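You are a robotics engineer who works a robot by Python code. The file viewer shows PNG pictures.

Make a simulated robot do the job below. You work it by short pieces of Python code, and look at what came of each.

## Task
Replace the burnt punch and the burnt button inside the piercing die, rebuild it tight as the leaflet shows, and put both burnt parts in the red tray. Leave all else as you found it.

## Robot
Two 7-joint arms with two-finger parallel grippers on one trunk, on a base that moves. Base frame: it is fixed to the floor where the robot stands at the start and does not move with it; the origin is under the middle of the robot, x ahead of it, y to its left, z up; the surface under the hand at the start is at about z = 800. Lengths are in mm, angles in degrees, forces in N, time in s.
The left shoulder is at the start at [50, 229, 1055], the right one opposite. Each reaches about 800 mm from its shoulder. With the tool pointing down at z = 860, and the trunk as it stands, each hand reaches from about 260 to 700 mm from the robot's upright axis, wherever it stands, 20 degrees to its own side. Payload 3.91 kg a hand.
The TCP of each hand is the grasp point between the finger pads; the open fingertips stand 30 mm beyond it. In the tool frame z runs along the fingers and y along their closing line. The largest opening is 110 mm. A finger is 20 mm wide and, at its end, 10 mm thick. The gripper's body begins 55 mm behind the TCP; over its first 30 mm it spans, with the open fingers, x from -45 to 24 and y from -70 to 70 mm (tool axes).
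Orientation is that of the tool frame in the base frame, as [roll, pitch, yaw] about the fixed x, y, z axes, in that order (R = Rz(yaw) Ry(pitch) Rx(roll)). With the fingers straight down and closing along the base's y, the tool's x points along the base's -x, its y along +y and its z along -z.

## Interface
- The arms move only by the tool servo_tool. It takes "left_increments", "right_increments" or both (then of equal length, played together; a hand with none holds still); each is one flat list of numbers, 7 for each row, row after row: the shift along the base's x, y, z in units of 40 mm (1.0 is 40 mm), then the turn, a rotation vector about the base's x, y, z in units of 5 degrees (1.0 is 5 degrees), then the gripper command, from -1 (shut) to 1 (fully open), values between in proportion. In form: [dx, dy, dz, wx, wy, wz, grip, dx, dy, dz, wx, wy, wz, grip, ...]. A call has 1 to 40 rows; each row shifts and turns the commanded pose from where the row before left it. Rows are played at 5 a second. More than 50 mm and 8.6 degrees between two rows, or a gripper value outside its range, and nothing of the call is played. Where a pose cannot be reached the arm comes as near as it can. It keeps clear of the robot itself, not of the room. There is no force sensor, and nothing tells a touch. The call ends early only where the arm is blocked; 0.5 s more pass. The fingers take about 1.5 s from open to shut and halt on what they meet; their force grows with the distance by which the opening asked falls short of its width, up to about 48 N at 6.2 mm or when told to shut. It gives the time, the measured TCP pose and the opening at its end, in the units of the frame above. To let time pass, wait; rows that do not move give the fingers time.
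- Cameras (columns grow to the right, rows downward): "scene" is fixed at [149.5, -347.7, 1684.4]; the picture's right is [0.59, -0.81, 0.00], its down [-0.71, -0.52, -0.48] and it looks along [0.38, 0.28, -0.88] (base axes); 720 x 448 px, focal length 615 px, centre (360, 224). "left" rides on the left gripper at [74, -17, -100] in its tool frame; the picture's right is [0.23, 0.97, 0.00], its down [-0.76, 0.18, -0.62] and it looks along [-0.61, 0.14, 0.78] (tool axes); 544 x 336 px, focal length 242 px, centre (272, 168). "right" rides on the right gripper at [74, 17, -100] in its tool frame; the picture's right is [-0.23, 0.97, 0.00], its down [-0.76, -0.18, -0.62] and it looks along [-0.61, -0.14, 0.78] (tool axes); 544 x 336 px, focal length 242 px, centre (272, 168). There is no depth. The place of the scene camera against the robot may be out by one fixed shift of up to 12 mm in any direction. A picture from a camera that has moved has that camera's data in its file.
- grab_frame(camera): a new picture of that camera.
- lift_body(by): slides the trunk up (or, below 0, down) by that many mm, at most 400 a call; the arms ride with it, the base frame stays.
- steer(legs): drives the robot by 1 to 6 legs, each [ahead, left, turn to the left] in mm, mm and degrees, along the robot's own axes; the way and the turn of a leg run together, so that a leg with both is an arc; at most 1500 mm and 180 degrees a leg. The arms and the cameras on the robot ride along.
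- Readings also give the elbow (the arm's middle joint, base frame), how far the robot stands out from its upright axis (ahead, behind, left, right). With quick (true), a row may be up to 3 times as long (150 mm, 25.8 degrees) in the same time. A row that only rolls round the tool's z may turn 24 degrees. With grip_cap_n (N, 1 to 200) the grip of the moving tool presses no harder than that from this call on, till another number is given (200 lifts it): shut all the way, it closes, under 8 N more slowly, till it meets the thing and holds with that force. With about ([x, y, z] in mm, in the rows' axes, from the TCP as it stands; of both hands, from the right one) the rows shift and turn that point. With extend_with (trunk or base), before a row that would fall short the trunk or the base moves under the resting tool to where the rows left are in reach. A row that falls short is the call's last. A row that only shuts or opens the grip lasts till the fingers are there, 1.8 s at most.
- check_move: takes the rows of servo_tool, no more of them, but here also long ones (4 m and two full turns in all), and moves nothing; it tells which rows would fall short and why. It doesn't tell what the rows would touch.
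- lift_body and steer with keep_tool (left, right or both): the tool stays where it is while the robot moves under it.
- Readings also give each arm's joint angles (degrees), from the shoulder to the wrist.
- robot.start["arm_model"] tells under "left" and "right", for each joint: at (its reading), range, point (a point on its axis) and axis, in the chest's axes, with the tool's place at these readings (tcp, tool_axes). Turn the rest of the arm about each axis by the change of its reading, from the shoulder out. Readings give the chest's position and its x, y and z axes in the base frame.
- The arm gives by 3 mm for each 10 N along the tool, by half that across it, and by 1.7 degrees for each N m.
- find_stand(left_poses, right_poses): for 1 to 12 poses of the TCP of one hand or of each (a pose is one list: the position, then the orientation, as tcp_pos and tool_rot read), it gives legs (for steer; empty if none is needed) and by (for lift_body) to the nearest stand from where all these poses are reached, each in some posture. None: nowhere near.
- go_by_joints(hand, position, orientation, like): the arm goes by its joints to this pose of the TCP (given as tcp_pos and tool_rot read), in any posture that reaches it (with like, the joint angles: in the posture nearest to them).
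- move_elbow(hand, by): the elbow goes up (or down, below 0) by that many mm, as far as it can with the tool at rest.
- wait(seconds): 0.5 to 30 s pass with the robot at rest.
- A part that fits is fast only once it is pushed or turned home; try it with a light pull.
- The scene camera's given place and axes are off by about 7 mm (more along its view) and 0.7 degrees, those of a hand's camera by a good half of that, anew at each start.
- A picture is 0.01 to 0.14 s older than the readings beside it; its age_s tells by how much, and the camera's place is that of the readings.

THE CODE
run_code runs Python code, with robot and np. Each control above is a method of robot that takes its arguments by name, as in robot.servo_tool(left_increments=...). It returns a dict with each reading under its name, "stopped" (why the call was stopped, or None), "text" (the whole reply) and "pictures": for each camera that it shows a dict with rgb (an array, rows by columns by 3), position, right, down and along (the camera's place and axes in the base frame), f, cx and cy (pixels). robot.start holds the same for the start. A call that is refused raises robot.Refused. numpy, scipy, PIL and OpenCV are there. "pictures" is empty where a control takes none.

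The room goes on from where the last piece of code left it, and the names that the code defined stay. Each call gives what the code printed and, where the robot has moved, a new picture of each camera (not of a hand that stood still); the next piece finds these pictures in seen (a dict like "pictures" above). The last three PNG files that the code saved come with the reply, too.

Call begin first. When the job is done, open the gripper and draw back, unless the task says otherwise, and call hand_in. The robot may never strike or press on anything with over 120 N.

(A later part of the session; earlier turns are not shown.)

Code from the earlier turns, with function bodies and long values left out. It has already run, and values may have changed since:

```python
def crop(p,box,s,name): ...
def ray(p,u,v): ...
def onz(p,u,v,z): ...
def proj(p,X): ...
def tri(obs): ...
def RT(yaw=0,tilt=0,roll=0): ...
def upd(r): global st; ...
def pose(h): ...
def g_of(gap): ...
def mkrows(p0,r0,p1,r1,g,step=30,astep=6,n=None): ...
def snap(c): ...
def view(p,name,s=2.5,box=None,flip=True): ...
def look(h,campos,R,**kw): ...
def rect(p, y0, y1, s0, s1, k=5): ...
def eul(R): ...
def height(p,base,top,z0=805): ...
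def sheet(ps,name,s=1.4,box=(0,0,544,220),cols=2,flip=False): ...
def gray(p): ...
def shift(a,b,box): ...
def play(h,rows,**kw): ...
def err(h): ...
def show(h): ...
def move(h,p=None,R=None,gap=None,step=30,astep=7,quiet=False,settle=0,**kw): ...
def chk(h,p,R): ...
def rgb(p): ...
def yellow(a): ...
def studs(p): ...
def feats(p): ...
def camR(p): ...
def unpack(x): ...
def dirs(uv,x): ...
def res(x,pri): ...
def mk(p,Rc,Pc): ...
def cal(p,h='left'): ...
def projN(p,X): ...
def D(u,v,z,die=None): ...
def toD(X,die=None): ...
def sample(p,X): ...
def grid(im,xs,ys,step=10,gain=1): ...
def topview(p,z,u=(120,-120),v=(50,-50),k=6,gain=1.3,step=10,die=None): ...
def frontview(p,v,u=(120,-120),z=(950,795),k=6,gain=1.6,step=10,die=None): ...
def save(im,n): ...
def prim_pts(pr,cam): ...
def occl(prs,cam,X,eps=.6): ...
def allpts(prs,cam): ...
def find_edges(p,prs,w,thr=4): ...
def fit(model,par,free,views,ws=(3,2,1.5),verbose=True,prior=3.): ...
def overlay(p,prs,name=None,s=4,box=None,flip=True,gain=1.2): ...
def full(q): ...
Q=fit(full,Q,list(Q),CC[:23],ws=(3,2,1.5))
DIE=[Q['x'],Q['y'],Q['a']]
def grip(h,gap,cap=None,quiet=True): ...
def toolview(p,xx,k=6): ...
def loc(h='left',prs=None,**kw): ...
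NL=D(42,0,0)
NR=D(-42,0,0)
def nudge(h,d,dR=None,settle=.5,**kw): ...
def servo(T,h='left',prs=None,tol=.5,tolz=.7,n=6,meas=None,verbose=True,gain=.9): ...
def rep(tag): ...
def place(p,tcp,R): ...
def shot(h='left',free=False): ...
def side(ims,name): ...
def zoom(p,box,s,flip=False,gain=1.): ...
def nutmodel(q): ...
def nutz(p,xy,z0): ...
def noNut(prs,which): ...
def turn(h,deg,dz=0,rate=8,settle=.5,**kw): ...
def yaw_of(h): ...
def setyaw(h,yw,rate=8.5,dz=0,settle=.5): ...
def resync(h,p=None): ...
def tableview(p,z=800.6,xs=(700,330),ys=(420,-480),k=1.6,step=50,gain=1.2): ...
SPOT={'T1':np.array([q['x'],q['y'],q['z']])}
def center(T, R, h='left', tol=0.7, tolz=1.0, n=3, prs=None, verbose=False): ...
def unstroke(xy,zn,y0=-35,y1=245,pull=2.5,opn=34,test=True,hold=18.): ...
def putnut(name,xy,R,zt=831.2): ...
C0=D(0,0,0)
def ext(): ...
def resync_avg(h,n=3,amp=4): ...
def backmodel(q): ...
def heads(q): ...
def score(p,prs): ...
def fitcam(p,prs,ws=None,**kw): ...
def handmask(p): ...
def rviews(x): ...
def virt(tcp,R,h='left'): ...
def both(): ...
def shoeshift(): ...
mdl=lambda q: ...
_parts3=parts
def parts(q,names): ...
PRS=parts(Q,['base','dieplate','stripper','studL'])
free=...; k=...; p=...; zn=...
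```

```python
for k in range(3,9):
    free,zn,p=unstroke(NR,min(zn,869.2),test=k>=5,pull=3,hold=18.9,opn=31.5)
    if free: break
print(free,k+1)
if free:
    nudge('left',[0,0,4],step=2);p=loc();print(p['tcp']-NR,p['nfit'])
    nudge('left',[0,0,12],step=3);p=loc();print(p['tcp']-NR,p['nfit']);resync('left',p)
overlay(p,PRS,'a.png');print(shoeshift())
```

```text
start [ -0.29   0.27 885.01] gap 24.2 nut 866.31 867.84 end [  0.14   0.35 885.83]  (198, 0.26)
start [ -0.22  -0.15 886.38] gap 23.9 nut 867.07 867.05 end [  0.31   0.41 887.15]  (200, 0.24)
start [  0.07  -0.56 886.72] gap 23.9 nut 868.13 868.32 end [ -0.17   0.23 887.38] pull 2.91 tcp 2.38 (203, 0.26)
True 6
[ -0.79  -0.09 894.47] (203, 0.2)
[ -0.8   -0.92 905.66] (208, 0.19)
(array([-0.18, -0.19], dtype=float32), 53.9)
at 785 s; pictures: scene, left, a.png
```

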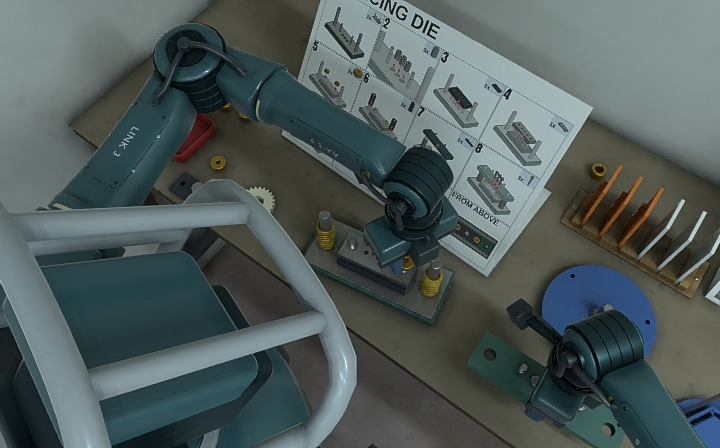

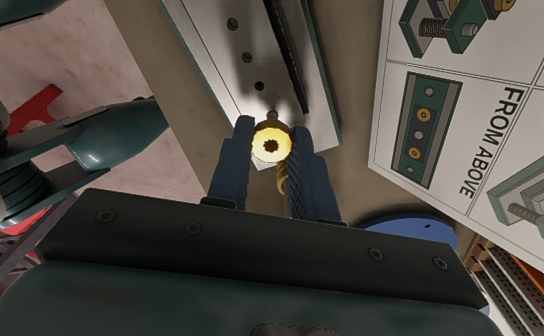

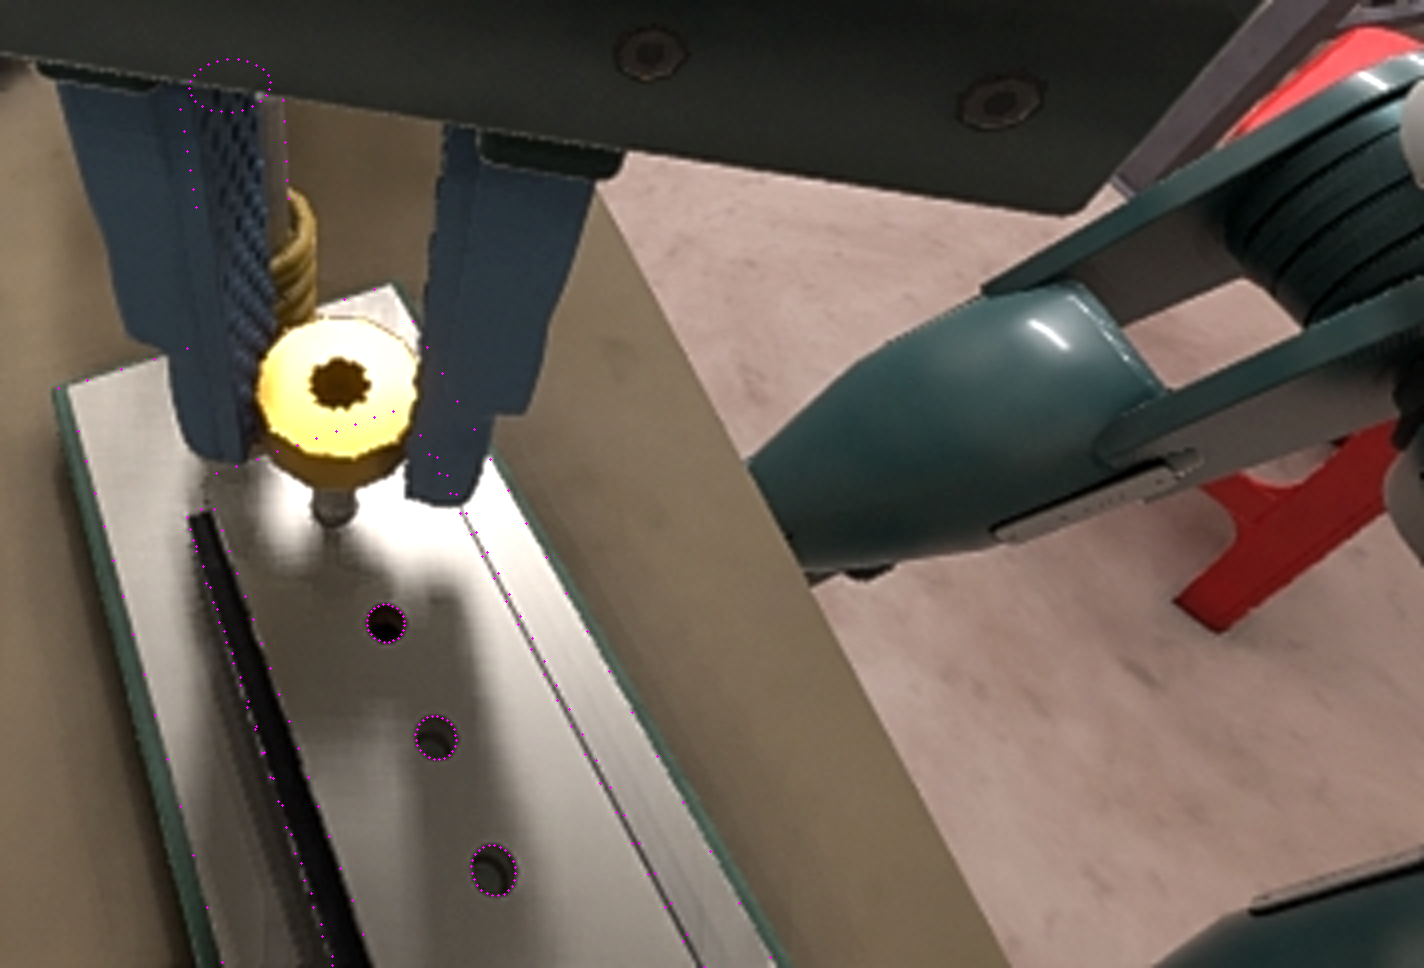

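```python
nudge('left',[0,0,65],step=10,settle=0);setyaw('left',100,settle=0)
move('left',[470,60,975],RT(85),quiet=True);move('left',[460,131,950],RT(80),quiet=True)
putnut('L2',(460,131),RT(80),zt=832.5)
move('left',[465,100,975],RT(85),quiet=True);grip('left',54)
PRS=parts(Q,['base','dieplate','stripper','studL','studR'])
move('left',D(0,0,965),RT(99.95),quiet=True)
move('left',D(0,0,895),RT(99.95),step=10,settle=.5)
p=center(D(0,0,895),RT(99.95),verbose=True);ST0=p
nudge('left',[0,0,-23],step=6)
p=center(D(0,0,870.8),RT(99.95),tol=.5,tolz=.6,n=4,verbose=True);ST1=p
side([overlay(ST0,PRS,box=(190,0,370,215)),overlay(p,PRS,box=(190,0,370,215))],'b.png')
```

```text
hover [460.65 131.47 837.96]
down [459.97 132.49 834.12]
{'x': 459.4, 'y': 131.61} n 48 med 0.54
left cmd [ 463.61 -150.37  895.  ] err [-1.01  3.07 -0.2 ] [ 0.67  0.22 -0.15] gap 54.2 q [92.9, 19.8, -88.3, 107.8, -86.4, 92.4, 7.6] t 808.0
  e [ 0.35 -3.04 -0.65] [-0.64 -0.25  0.1 ] (272, 0.13)
  e [ 0.4  -0.84 -0.31] [ 0.09 -0.08  0.07] (272, 0.13)
  e [-0.35  0.37  0.36] [ 0.07 -0.07  0.14] (271, 0.14)
  e [-0.62  0.39  0.21] [ 0.11 -0.06  0.08] (256, 0.16)
  e [ 0.35  0.58 -0.49] [ 0.05 -0.09  0.12] (256, 0.16)
  e [ 0.5   0.08 -0.07] [ 0.05 -0.1   0.11] (254, 0.16)
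  e [ 0.48  0.09 -0.09] [ 0.05 -0.1   0.11] (258, 0.17)
at 815 s; pictures: scene, left, a.png, b.png
```

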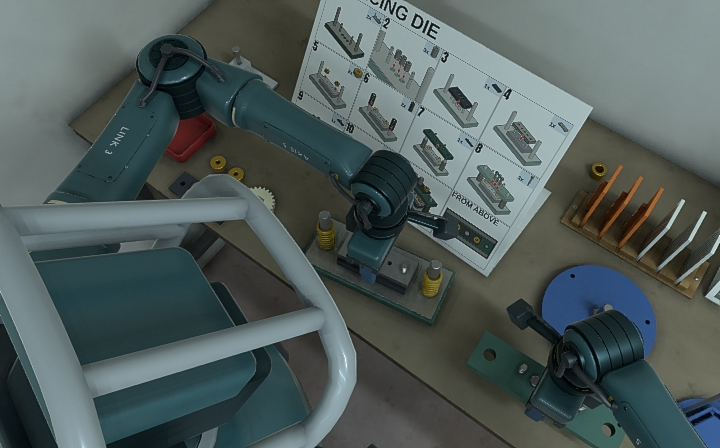

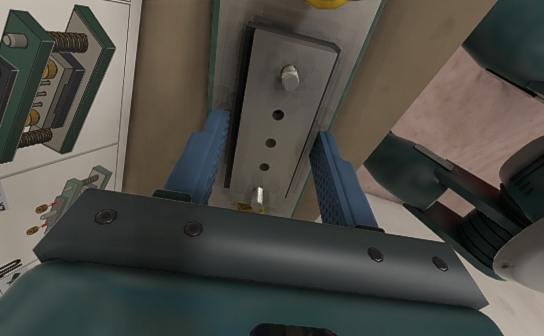

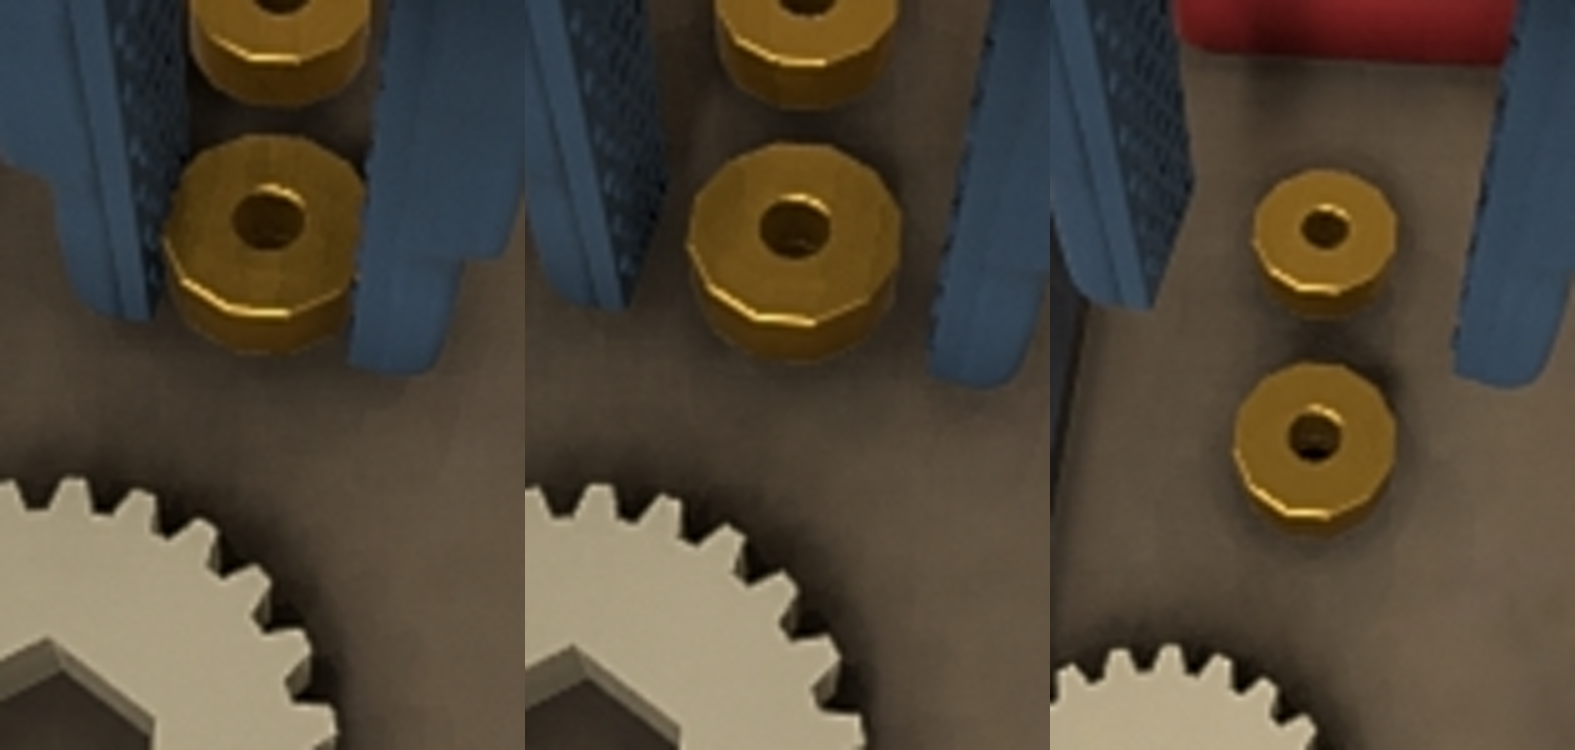

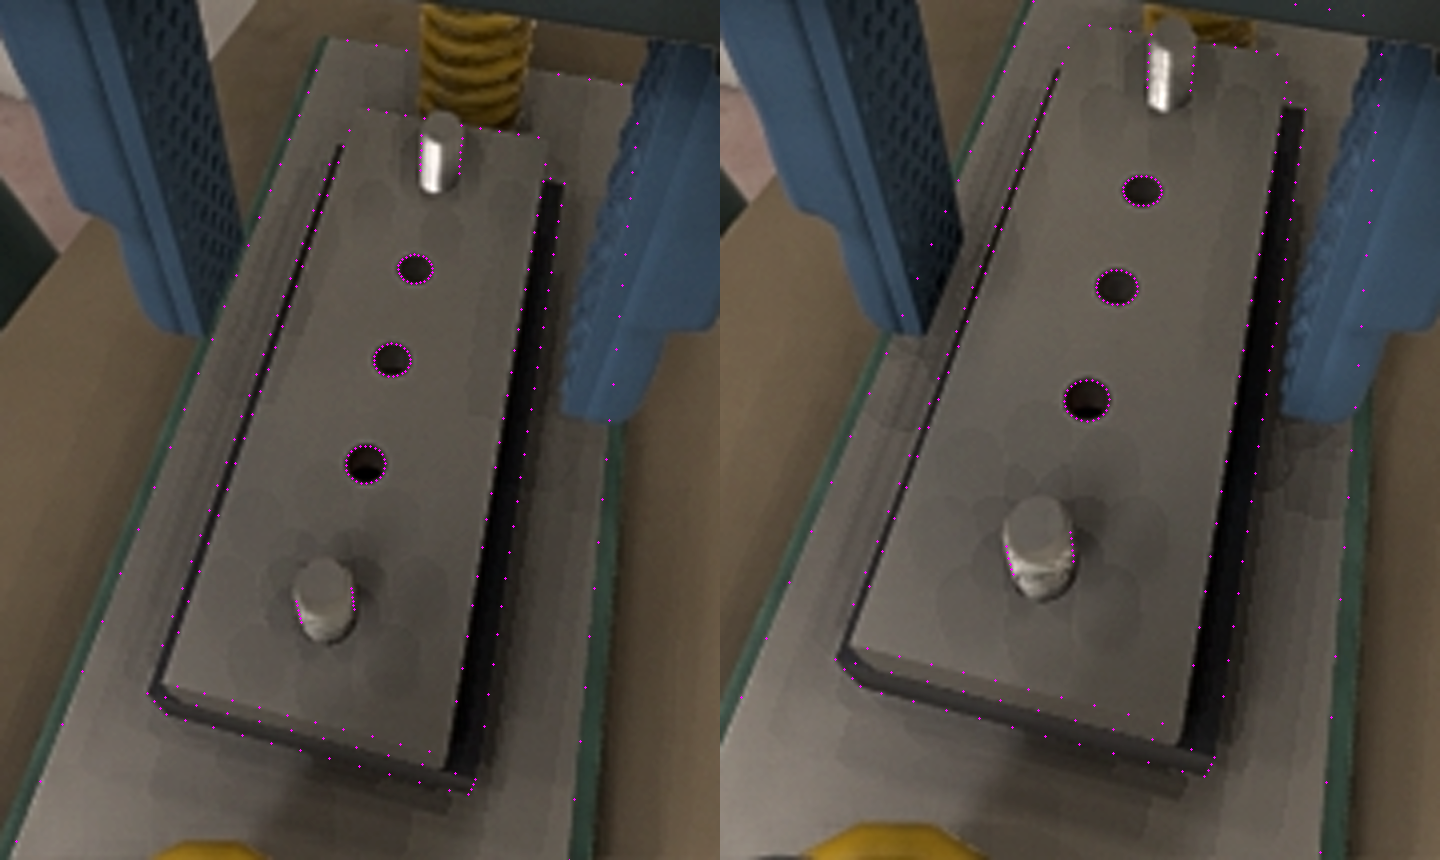

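```python
nudge('left',[0,0,-.7])
print(grip('left',0));upd(robot.wait(seconds=.5))
STL=[loc()];print(STL[0]['tcp']-C0)
for dz in (6,10,8,6,15):
    nudge('left',[0,0,dz],step=2);STL.append(shot());print(STL[-1]['tcp']-C0,err('left'))
save(np.vstack([np.hstack([zoom(p,(190,0,370,215),2.6,True,1.3) for p in STL[i:i+3]]) for i in (0,3)]),'a.png')
```

```text
39.8
[  0.01  -0.34 870.44]
[  0.17  -0.42 875.25] (array([ 0.77, -0.23, -1.89]), array([ 0.2 ,  0.23, -0.14]))
[  0.62  -0.18 885.21] (array([ 0.97, -0.03, -1.29]), array([ 0.21,  0.13, -0.14]))
[  0.59  -0.95 893.26] (array([ 2.17, -1.03, -0.99]), array([ 0.21,  0.13, -0.14]))
[  0.78   0.73 900.62] (array([0.77, 1.27, 0.11]), array([ 0.21,  0.13, -0.14]))
[  0.67  -0.88 916.06] (array([ 1.77, -0.93,  0.51]), array([ 0.21,  0.13, -0.14]))
at 826 s; pictures: scene, left, a.png
```

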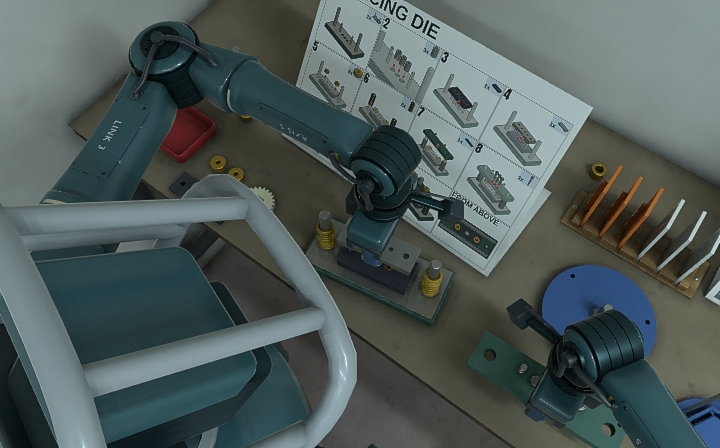

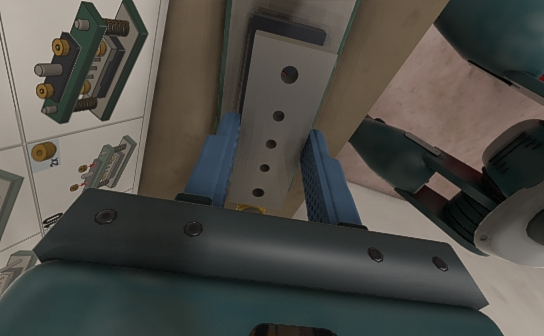

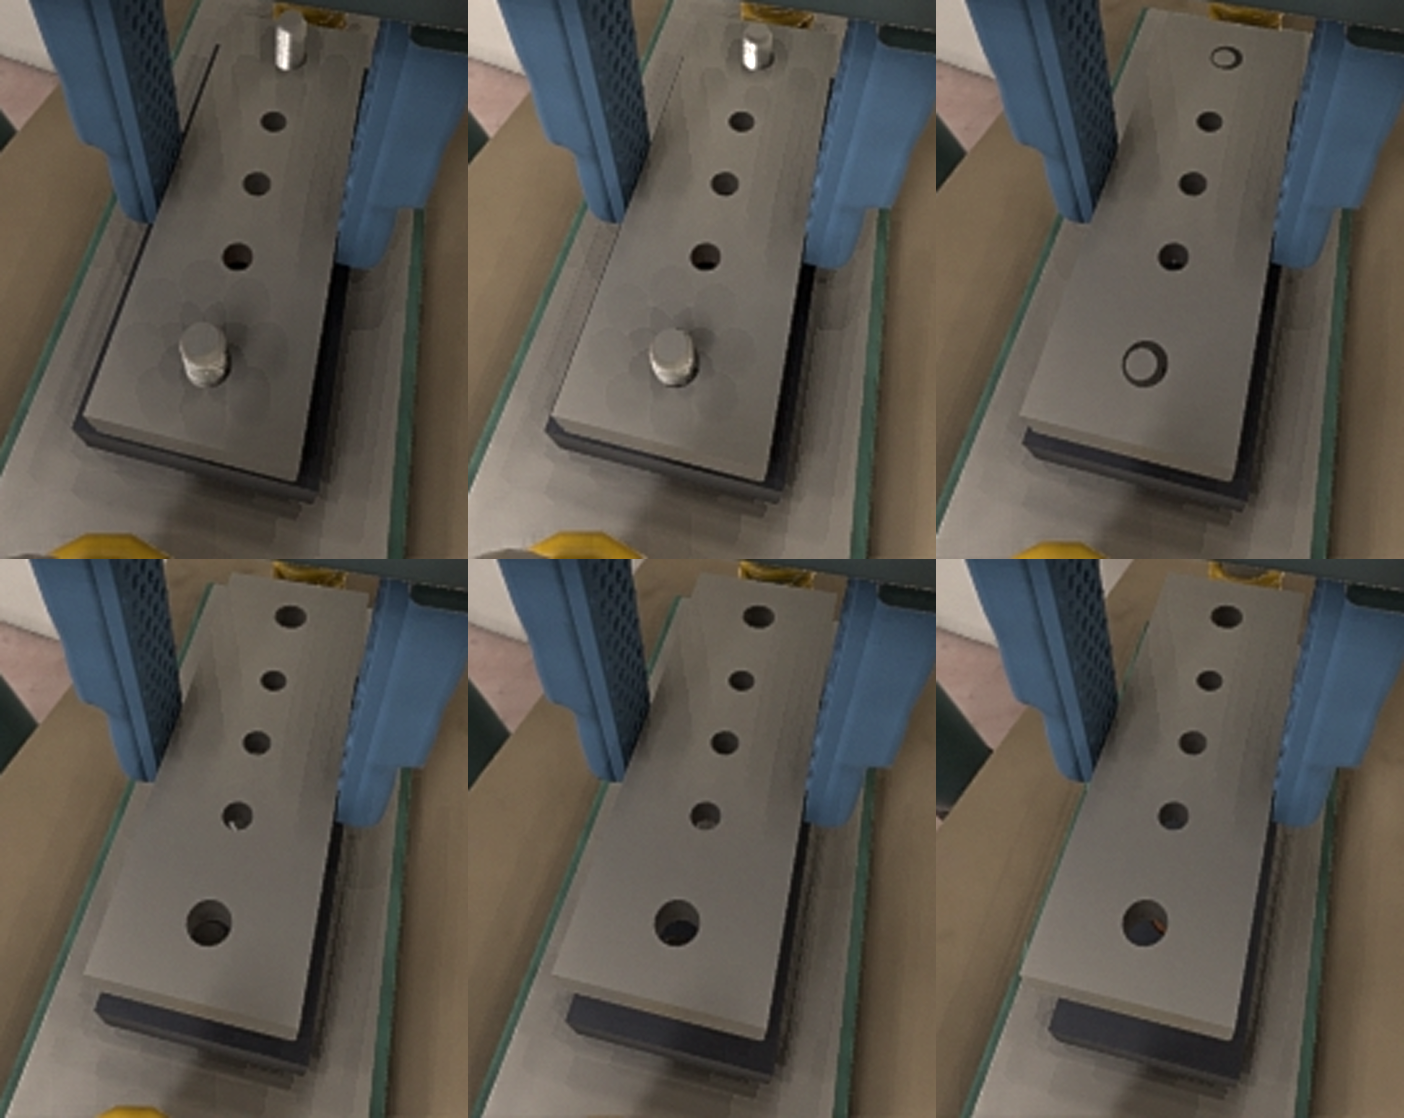

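```python
def lower_until(h,zgoal,step=1.5,extra=2.):
    # go down in small steps until the hand no longer follows (contact) or the goal minus extra is commanded
    p=shot(h);z=p['tcp'][2]
    nudge(h,[0,0,zgoal+2.5-z],step=3);zs=[]
    for i in range(int((2.5+extra)/step)):
        nudge(h,[0,0,-step],step=1.5);zs.append(round(shot(h)['tcp'][2],1))
    print('heights',zs)
nudge('left',[0,0,60],step=10,settle=0)
move('left',[521,18,975],RT(90),step=20,quiet=True)
move('left',[521,18,880],RT(90),step=20,settle=.5)
move('left',[521,18,842],RT(90),step=8,settle=.5);pa=shot()
view(pa,'a.png',2.5,(100,0,450,230))
```

```text
left cmd [521.  18. 880.] err [1.2 1.1 0.2] [0.3 0.1 0. ] gap 39.8 q [89.1, 46.3, -85.3, 108.3, -89.4, 94.2, -28.3] t 832.1
left cmd [521.  18. 842.] err [-0.   0.6 -1.1] [0.3 0.1 0. ] gap 39.8 q [85.0, 46.3, -87.5, 108.4, -93.7, 90.3, -28.3] t 833.9
at 834 s; pictures: scene, left, a.png
```

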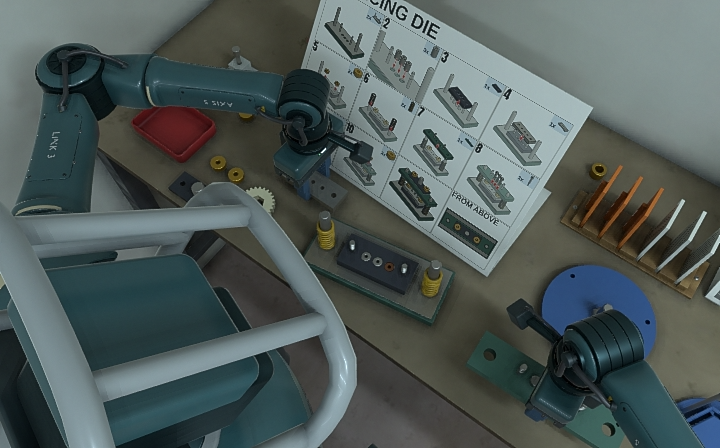

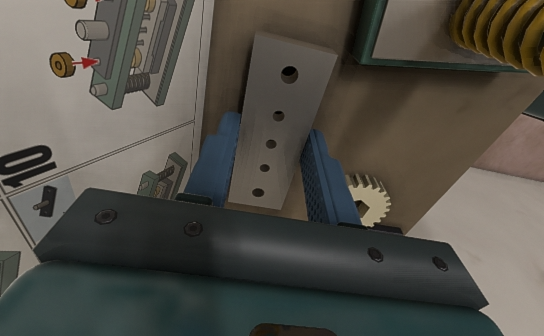

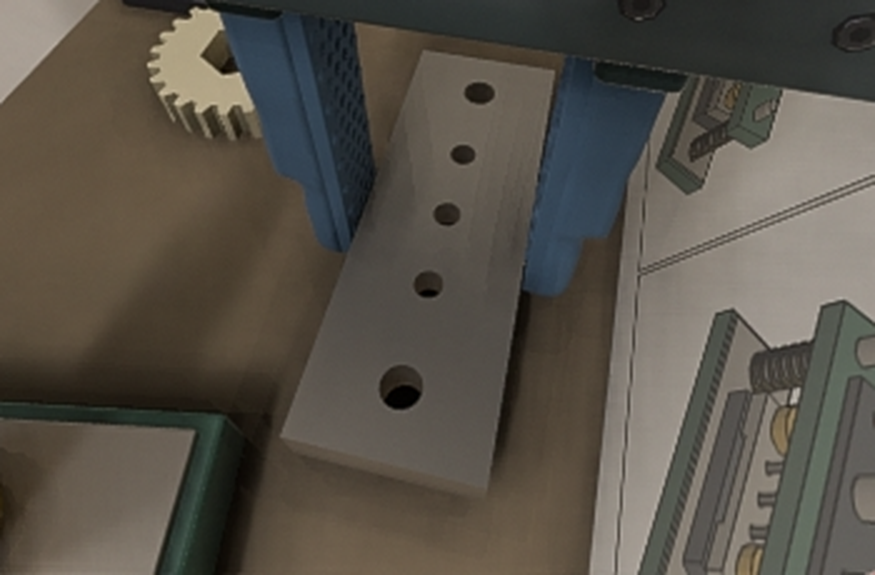

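```python
lower_until('left',832.6,extra=2)
pa=shot()
play('left',[[0,0,0,0,0,0,g_of(g)] for g in (34,37,40,43,46)]);grip('left',52);upd(robot.wait(seconds=.5));pb=shot()
nudge('left',[0,0,50],step=12);pc=shot();resync('left',pc)
def stripmodel(q):
    fr=(q['x'],q['y'],q['a']);z=q['z']
    return [('box',fr,(-55.5,55.5,-20.1,20.1,z-12,z),'t')]+[('cyl',fr,(u,0,r,z-.01,z),'th') for u,r in((42,4.5),(19,3.1),(0,3.1),(-19,3.1),(-42,4.5))]
q=fit(stripmodel,dict(x=521,y=18,a=0,z=812.6),['x','y','a','z'],[pb,pc],ws=(4,2,1.5));SPOT['strip']=q
side([overlay(pb,stripmodel(q),box=(190,0,370,215)),overlay(pc,stripmodel(q),box=(190,0,370,215))],'a.png')
move('left',[521,18,975],RT(90),quiet=True);grip('left',64)
PRS=parts(Q,['base','dieplate','studL','studR'])
DV=[]
for pp,R in [(D(0,0,965),RT(55)),(D(0,0,965),RT(99.95)),(D(0,0,890),RT(99.95))]:
    move('left',pp,R,step=15,settle=.5,quiet=True);DV.append(loc());print(DV[-1]['tcp']-pp,DV[-1]['nfit'])
overlay(DV[2],PRS,'b.png',s=5,box=(190,0,370,215))
```

```text
heights [np.float64(833.9), np.float64(833.7), np.float64(833.7)]
{'x': 522.29, 'y': 17.6, 'a': 0.08, 'z': 812.83} n 311 med 0.32
[-0.62  0.56  0.44] (204, 0.17)
[-0.59  0.26  1.43] (184, 0.18)
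[-2.28  0.87  2.18] (143, 0.15)
at 852 s; pictures: scene, left, a.png, b.png
```

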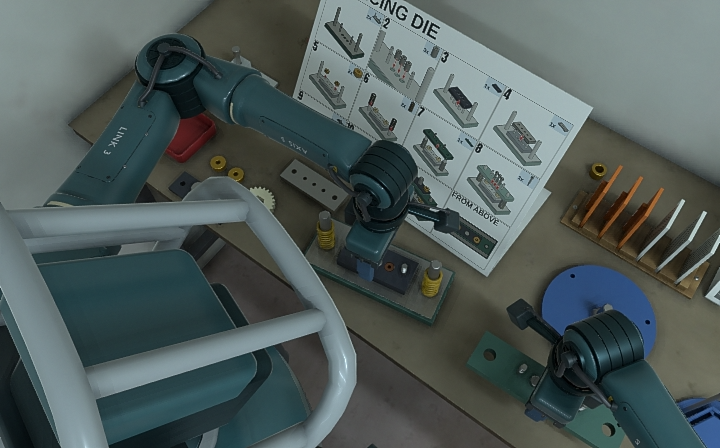

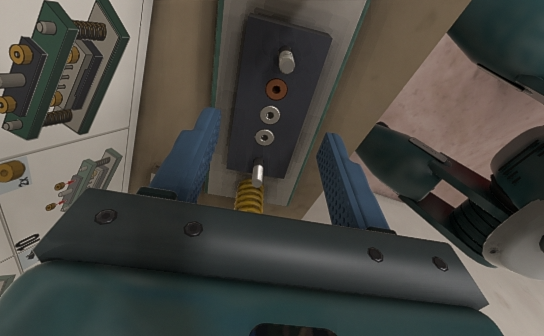

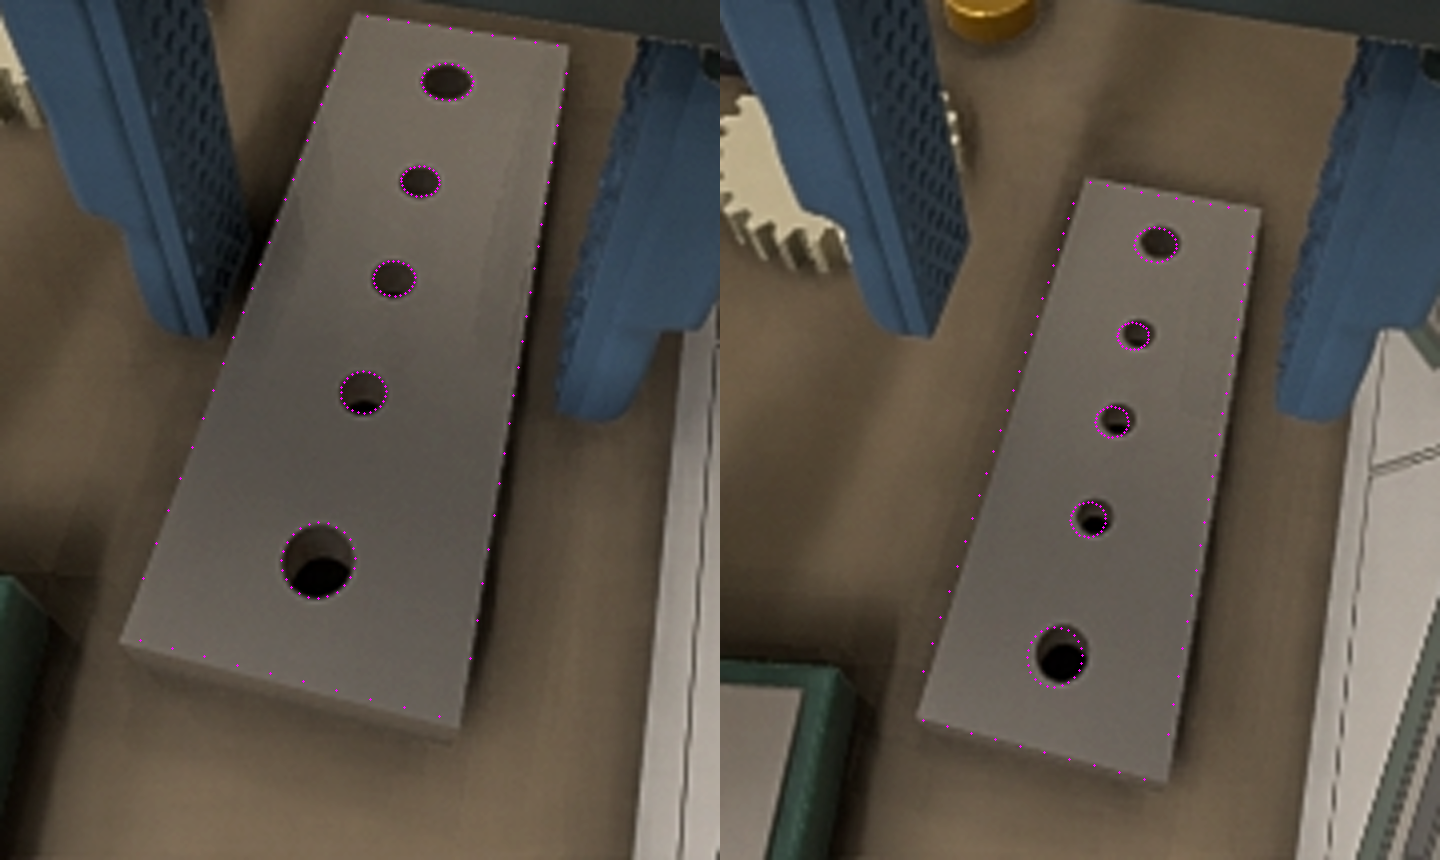

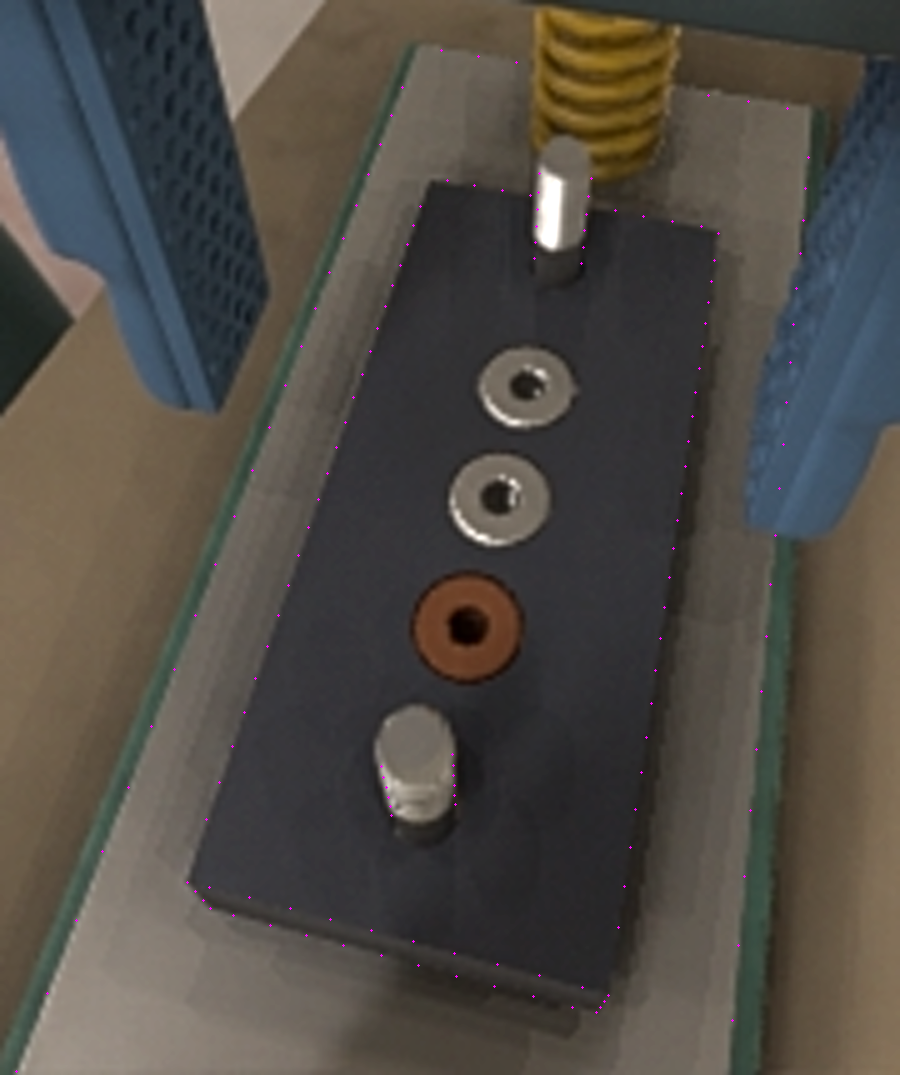

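```python
p=center(D(0,0,890),RT(99.95))
nudge('left',[0,0,-35],step=8)
p=center(D(0,0,854),RT(99.95),tol=.4,tolz=.7,n=5,verbose=True)
print(grip('left',0));upd(robot.wait(seconds=.5))
DPL=[loc()];print(DPL[0]['tcp']-C0)
for dz in (8,10,8,12,10,12):
    nudge('left',[0,0,dz],step=1.2);DPL.append(shot());print(DPL[-1]['tcp']-C0,err('left'))
save(np.vstack([np.hstack([zoom(p,(190,0,370,215),2.2,True,1.5) for p in (DPL+DPL[:1])[i:i+4]]) for i in (0,4)]),'a.png')
```

```text
e [-1.1  -0.25 -0.91] [-0.23 -0.07 -0.14] (111, 0.2)
  e [0.22 0.01 0.29] [-0.54 -0.07 -0.05] (114, 0.18)
  e [-0.02  0.16 -0.42] [-0.21  0.42 -0.02] (114, 0.17)
  e [ 0.62 -0.03  0.06] [ 0.47 -0.25 -0.08] (108, 0.18)
  e [0.33 0.61 0.2 ] [-0.27  0.1  -0.06] (112, 0.23)
  e [-0.29 -0.61  0.73] [ 0.09  0.07 -0.06] (110, 0.17)
49.9
[ -0.27   0.28 854.14]
[  0.25  -0.62 857.78] (array([ 0.2 , -0.74, -3.97]), array([ 0.04,  0.37, -0.01]))
[  0.6   -0.32 868.1 ] (array([ 0.8 , -1.64, -3.57]), array([ 0.04,  0.37, -0.01]))
[  1.21  -0.01 876.87] (array([ 0.9 , -0.74, -2.17]), array([ 0.06,  0.27, -0.01]))
[  1.07  -0.47 888.29] (array([ 1.3 , -1.14, -3.87]), array([ 0.04,  0.37, -0.01]))
[ -0.63  -1.22 898.19] (array([-0.3 , -2.04, -3.27]), array([ 0.06,  0.27, -0.01]))
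[  0.67   1.36 911.61] (array([ 1.  ,  1.56, -2.37]), array([ 0.06,  0.27, -0.01]))
at 878 s; pictures: scene, left, a.png
```

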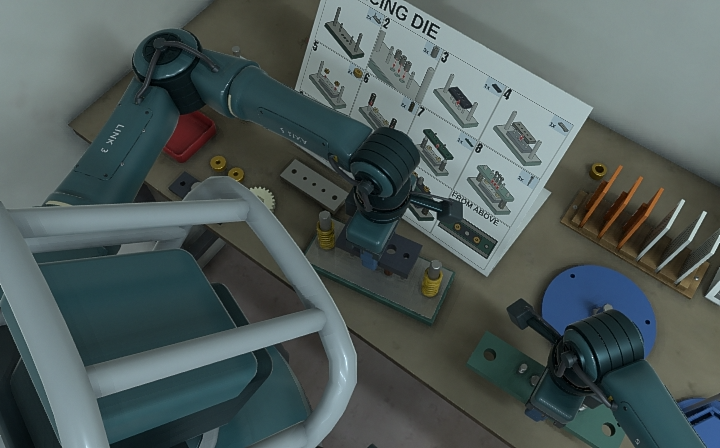

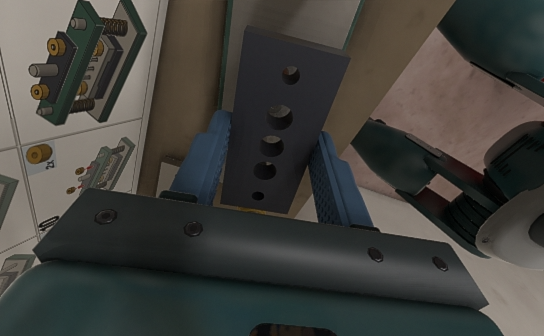

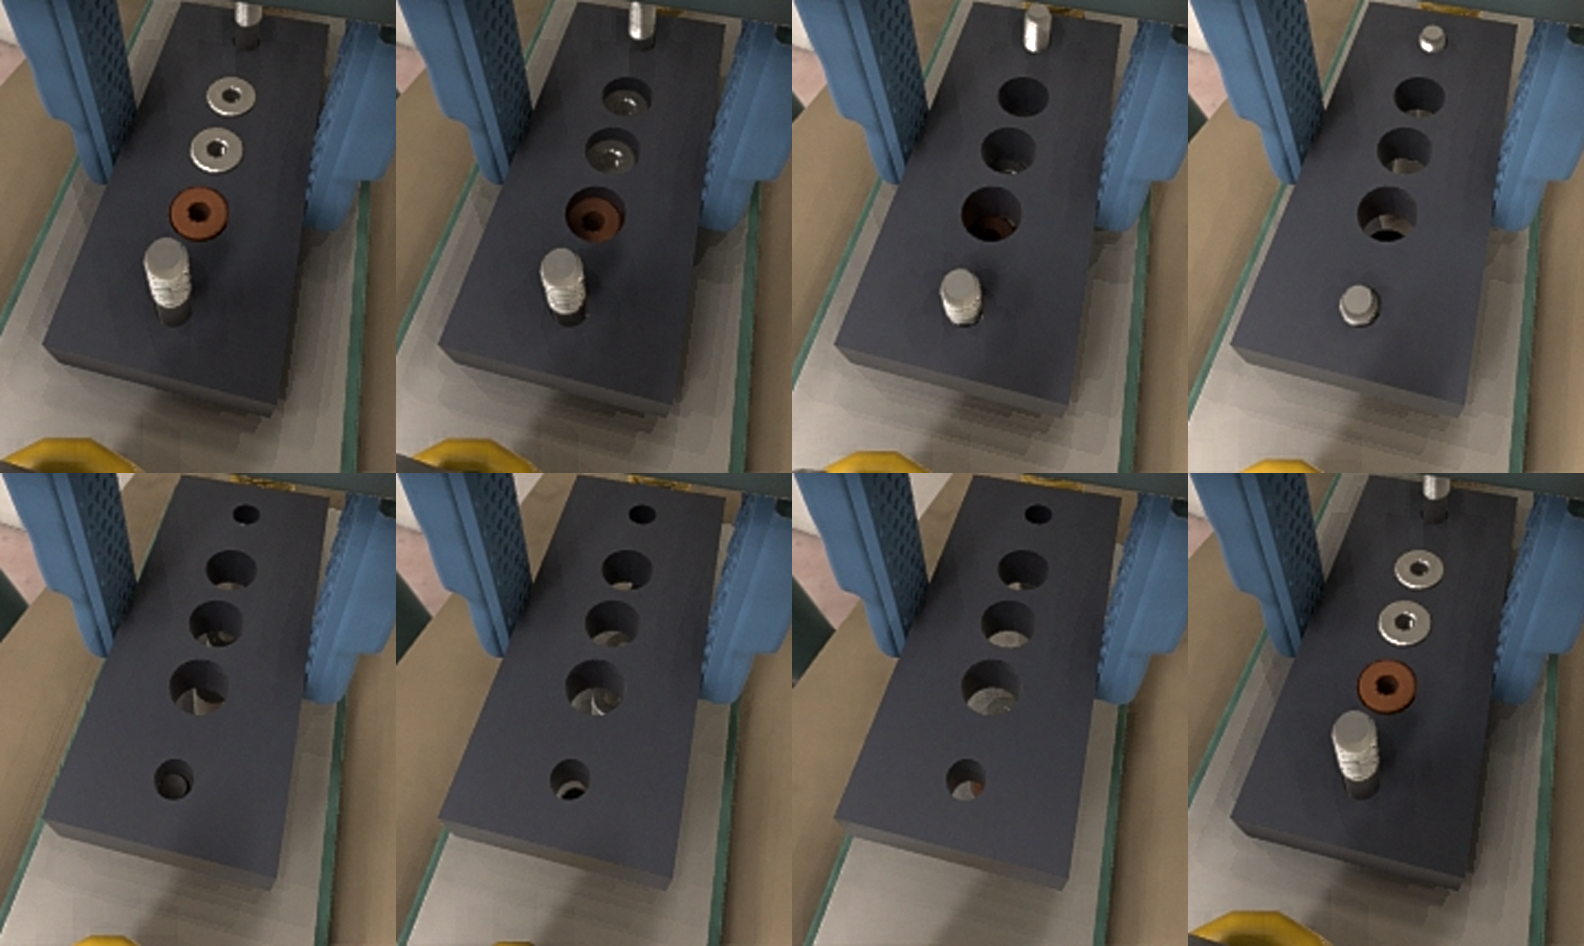

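```python
nudge('left',[0,0,65],step=10,settle=.5);resync('left')
move('left',[521,137,975],RT(90),step=20,quiet=True)
move('left',[521,137,880],RT(90),step=20,settle=.5)
move('left',[521,137,845],RT(90),step=8,settle=.5);pa=shot();print(pa['tcp']);ext()
view(pa,'a.png',2.5,(100,0,450,230))
```

```text
left cmd [521. 137. 880.] err [0.2 2.7 1. ] [-0.2 -0.1 -0.3] gap 49.9 q [84.6, 63.2, -80.0, 107.0, -90.8, 95.5, -46.9] t 885.5
left cmd [521. 137. 845.] err [0.  0.4 0.2] [-0.2 -0.1 -0.3] gap 49.9 q [80.5, 63.3, -81.7, 107.2, -94.0, 91.0, -46.9] t 887.4
[521.43 138.28 845.56]
left extent y 394.7 elbow [286.7, 329.2, 1027.8]
at 887 s; pictures: scene, left, a.png
```

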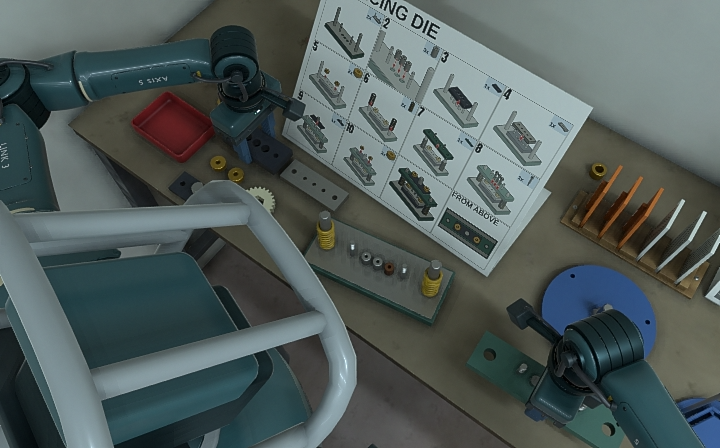

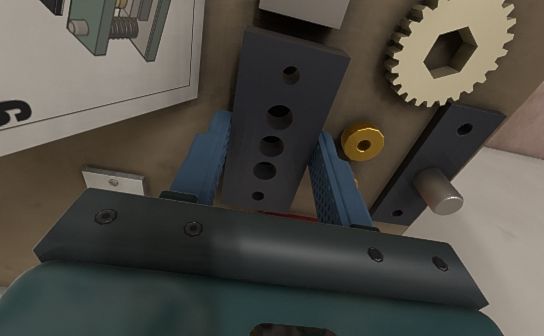

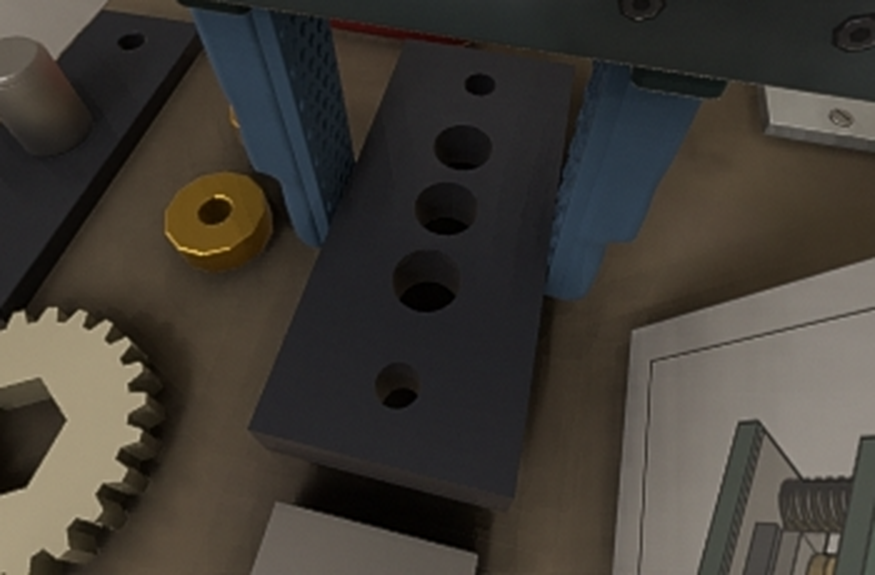

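```python
lower_until('left',834.2,extra=3.5)
play('left',[[0,0,0,0,0,0,g_of(g)] for g in (44,47,50,53,56)]);grip('left',60);upd(robot.wait(seconds=.5));pb=shot()
nudge('left',[0,0,50],step=12);pc=shot();resync('left',pc)
def diemodel(q):
    fr=(q['x'],q['y'],q['a']);z=q['z']
    return [('box',fr,(-55.6,55.6,-25,25,z-18,z),'t')]+[('cyl',fr,(u,0,r,z-.01,z),'th') for u,r in((42,4.5),(19,7.4),(0,7.4),(-19,7.4),(-42,4.5))]
q=fit(diemodel,dict(x=521,y=137,a=0,z=818.6),['x','y','a','z'],[pb,pc],ws=(4,2,1.5));SPOT['die']=q
side([overlay(pb,diemodel(q),box=(190,0,370,215),gain=2),overlay(pc,diemodel(q),box=(190,0,370,215),gain=2)],'a.png')
move('left',[515,120,975],RT(90),quiet=True);grip('left',26)
PRS=parts(Q,['base','studL','studR'])
BV=[]
for pp,R in [(D(-19,0,965),RT(55)),(D(-19,0,890),RT(55)),(D(-19,0,890),RT(130)),(D(-19,0,880),RT(99.95))]:
    move('left',pp,R,step=15,settle=.5,quiet=True);BV.append(loc());print(BV[-1]['tcp']-pp,BV[-1]['nfit'])
def buttons(q):
    fr=tuple(DIE);P=[]
    for i in range(3): P+=[('cyl',fr,(q['u%d'%i],q['v%d'%i],q['r'],820.6,q['z']),'ts'),('cyl',fr,(q['u%d'%i],q['v%d'%i],q['hr'],q['z']-.01,q['z']),'th')]
    return P+[('cyl',fr,(s*42,0,3.8,820.6,864),'') for s in(1,-1)]
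qb=dict(u0=19,v0=0,u1=0,v1=0,u2=-19,v2=0,r=7,z=838.3,hr=2.7)
qb=fit(buttons,qb,list(qb),BV[1:],ws=(2,1.5))
side([overlay(p,PRS+buttons(qb),s=4,box=(205,20,335,215)) for p in BV[1:]],'b.png');print(shoeshift())
```

```text
heights [np.float64(834.7), np.float64(833.9), np.float64(832.7), np.float64(832.7)]
{'x': 521.46, 'y': 137.77, 'a': -0.15, 'z': 816.28} n 367 med 0.28
[ 0.86 -0.76  1.13] (104, 0.17)
[-0.88 -0.42  0.23] (114, 0.23)
[ 0.36 -1.45  0.93] (107, 0.2)
[ 0.06 -0.54  1.65] (87, 0.18)
{'u0': 19.03, 'v0': -0.01, 'u1': -0.2, 'v1': -0.0, 'u2': -19.16, 'v2': -0.13, 'r': 6.96, 'z': 836.7, 'hr': 2.62} n 382 med 0.18
(array([-0.19, -0.13], dtype=float32), 53.9)
at 912 s; pictures: scene, left, a.png, b.png
```

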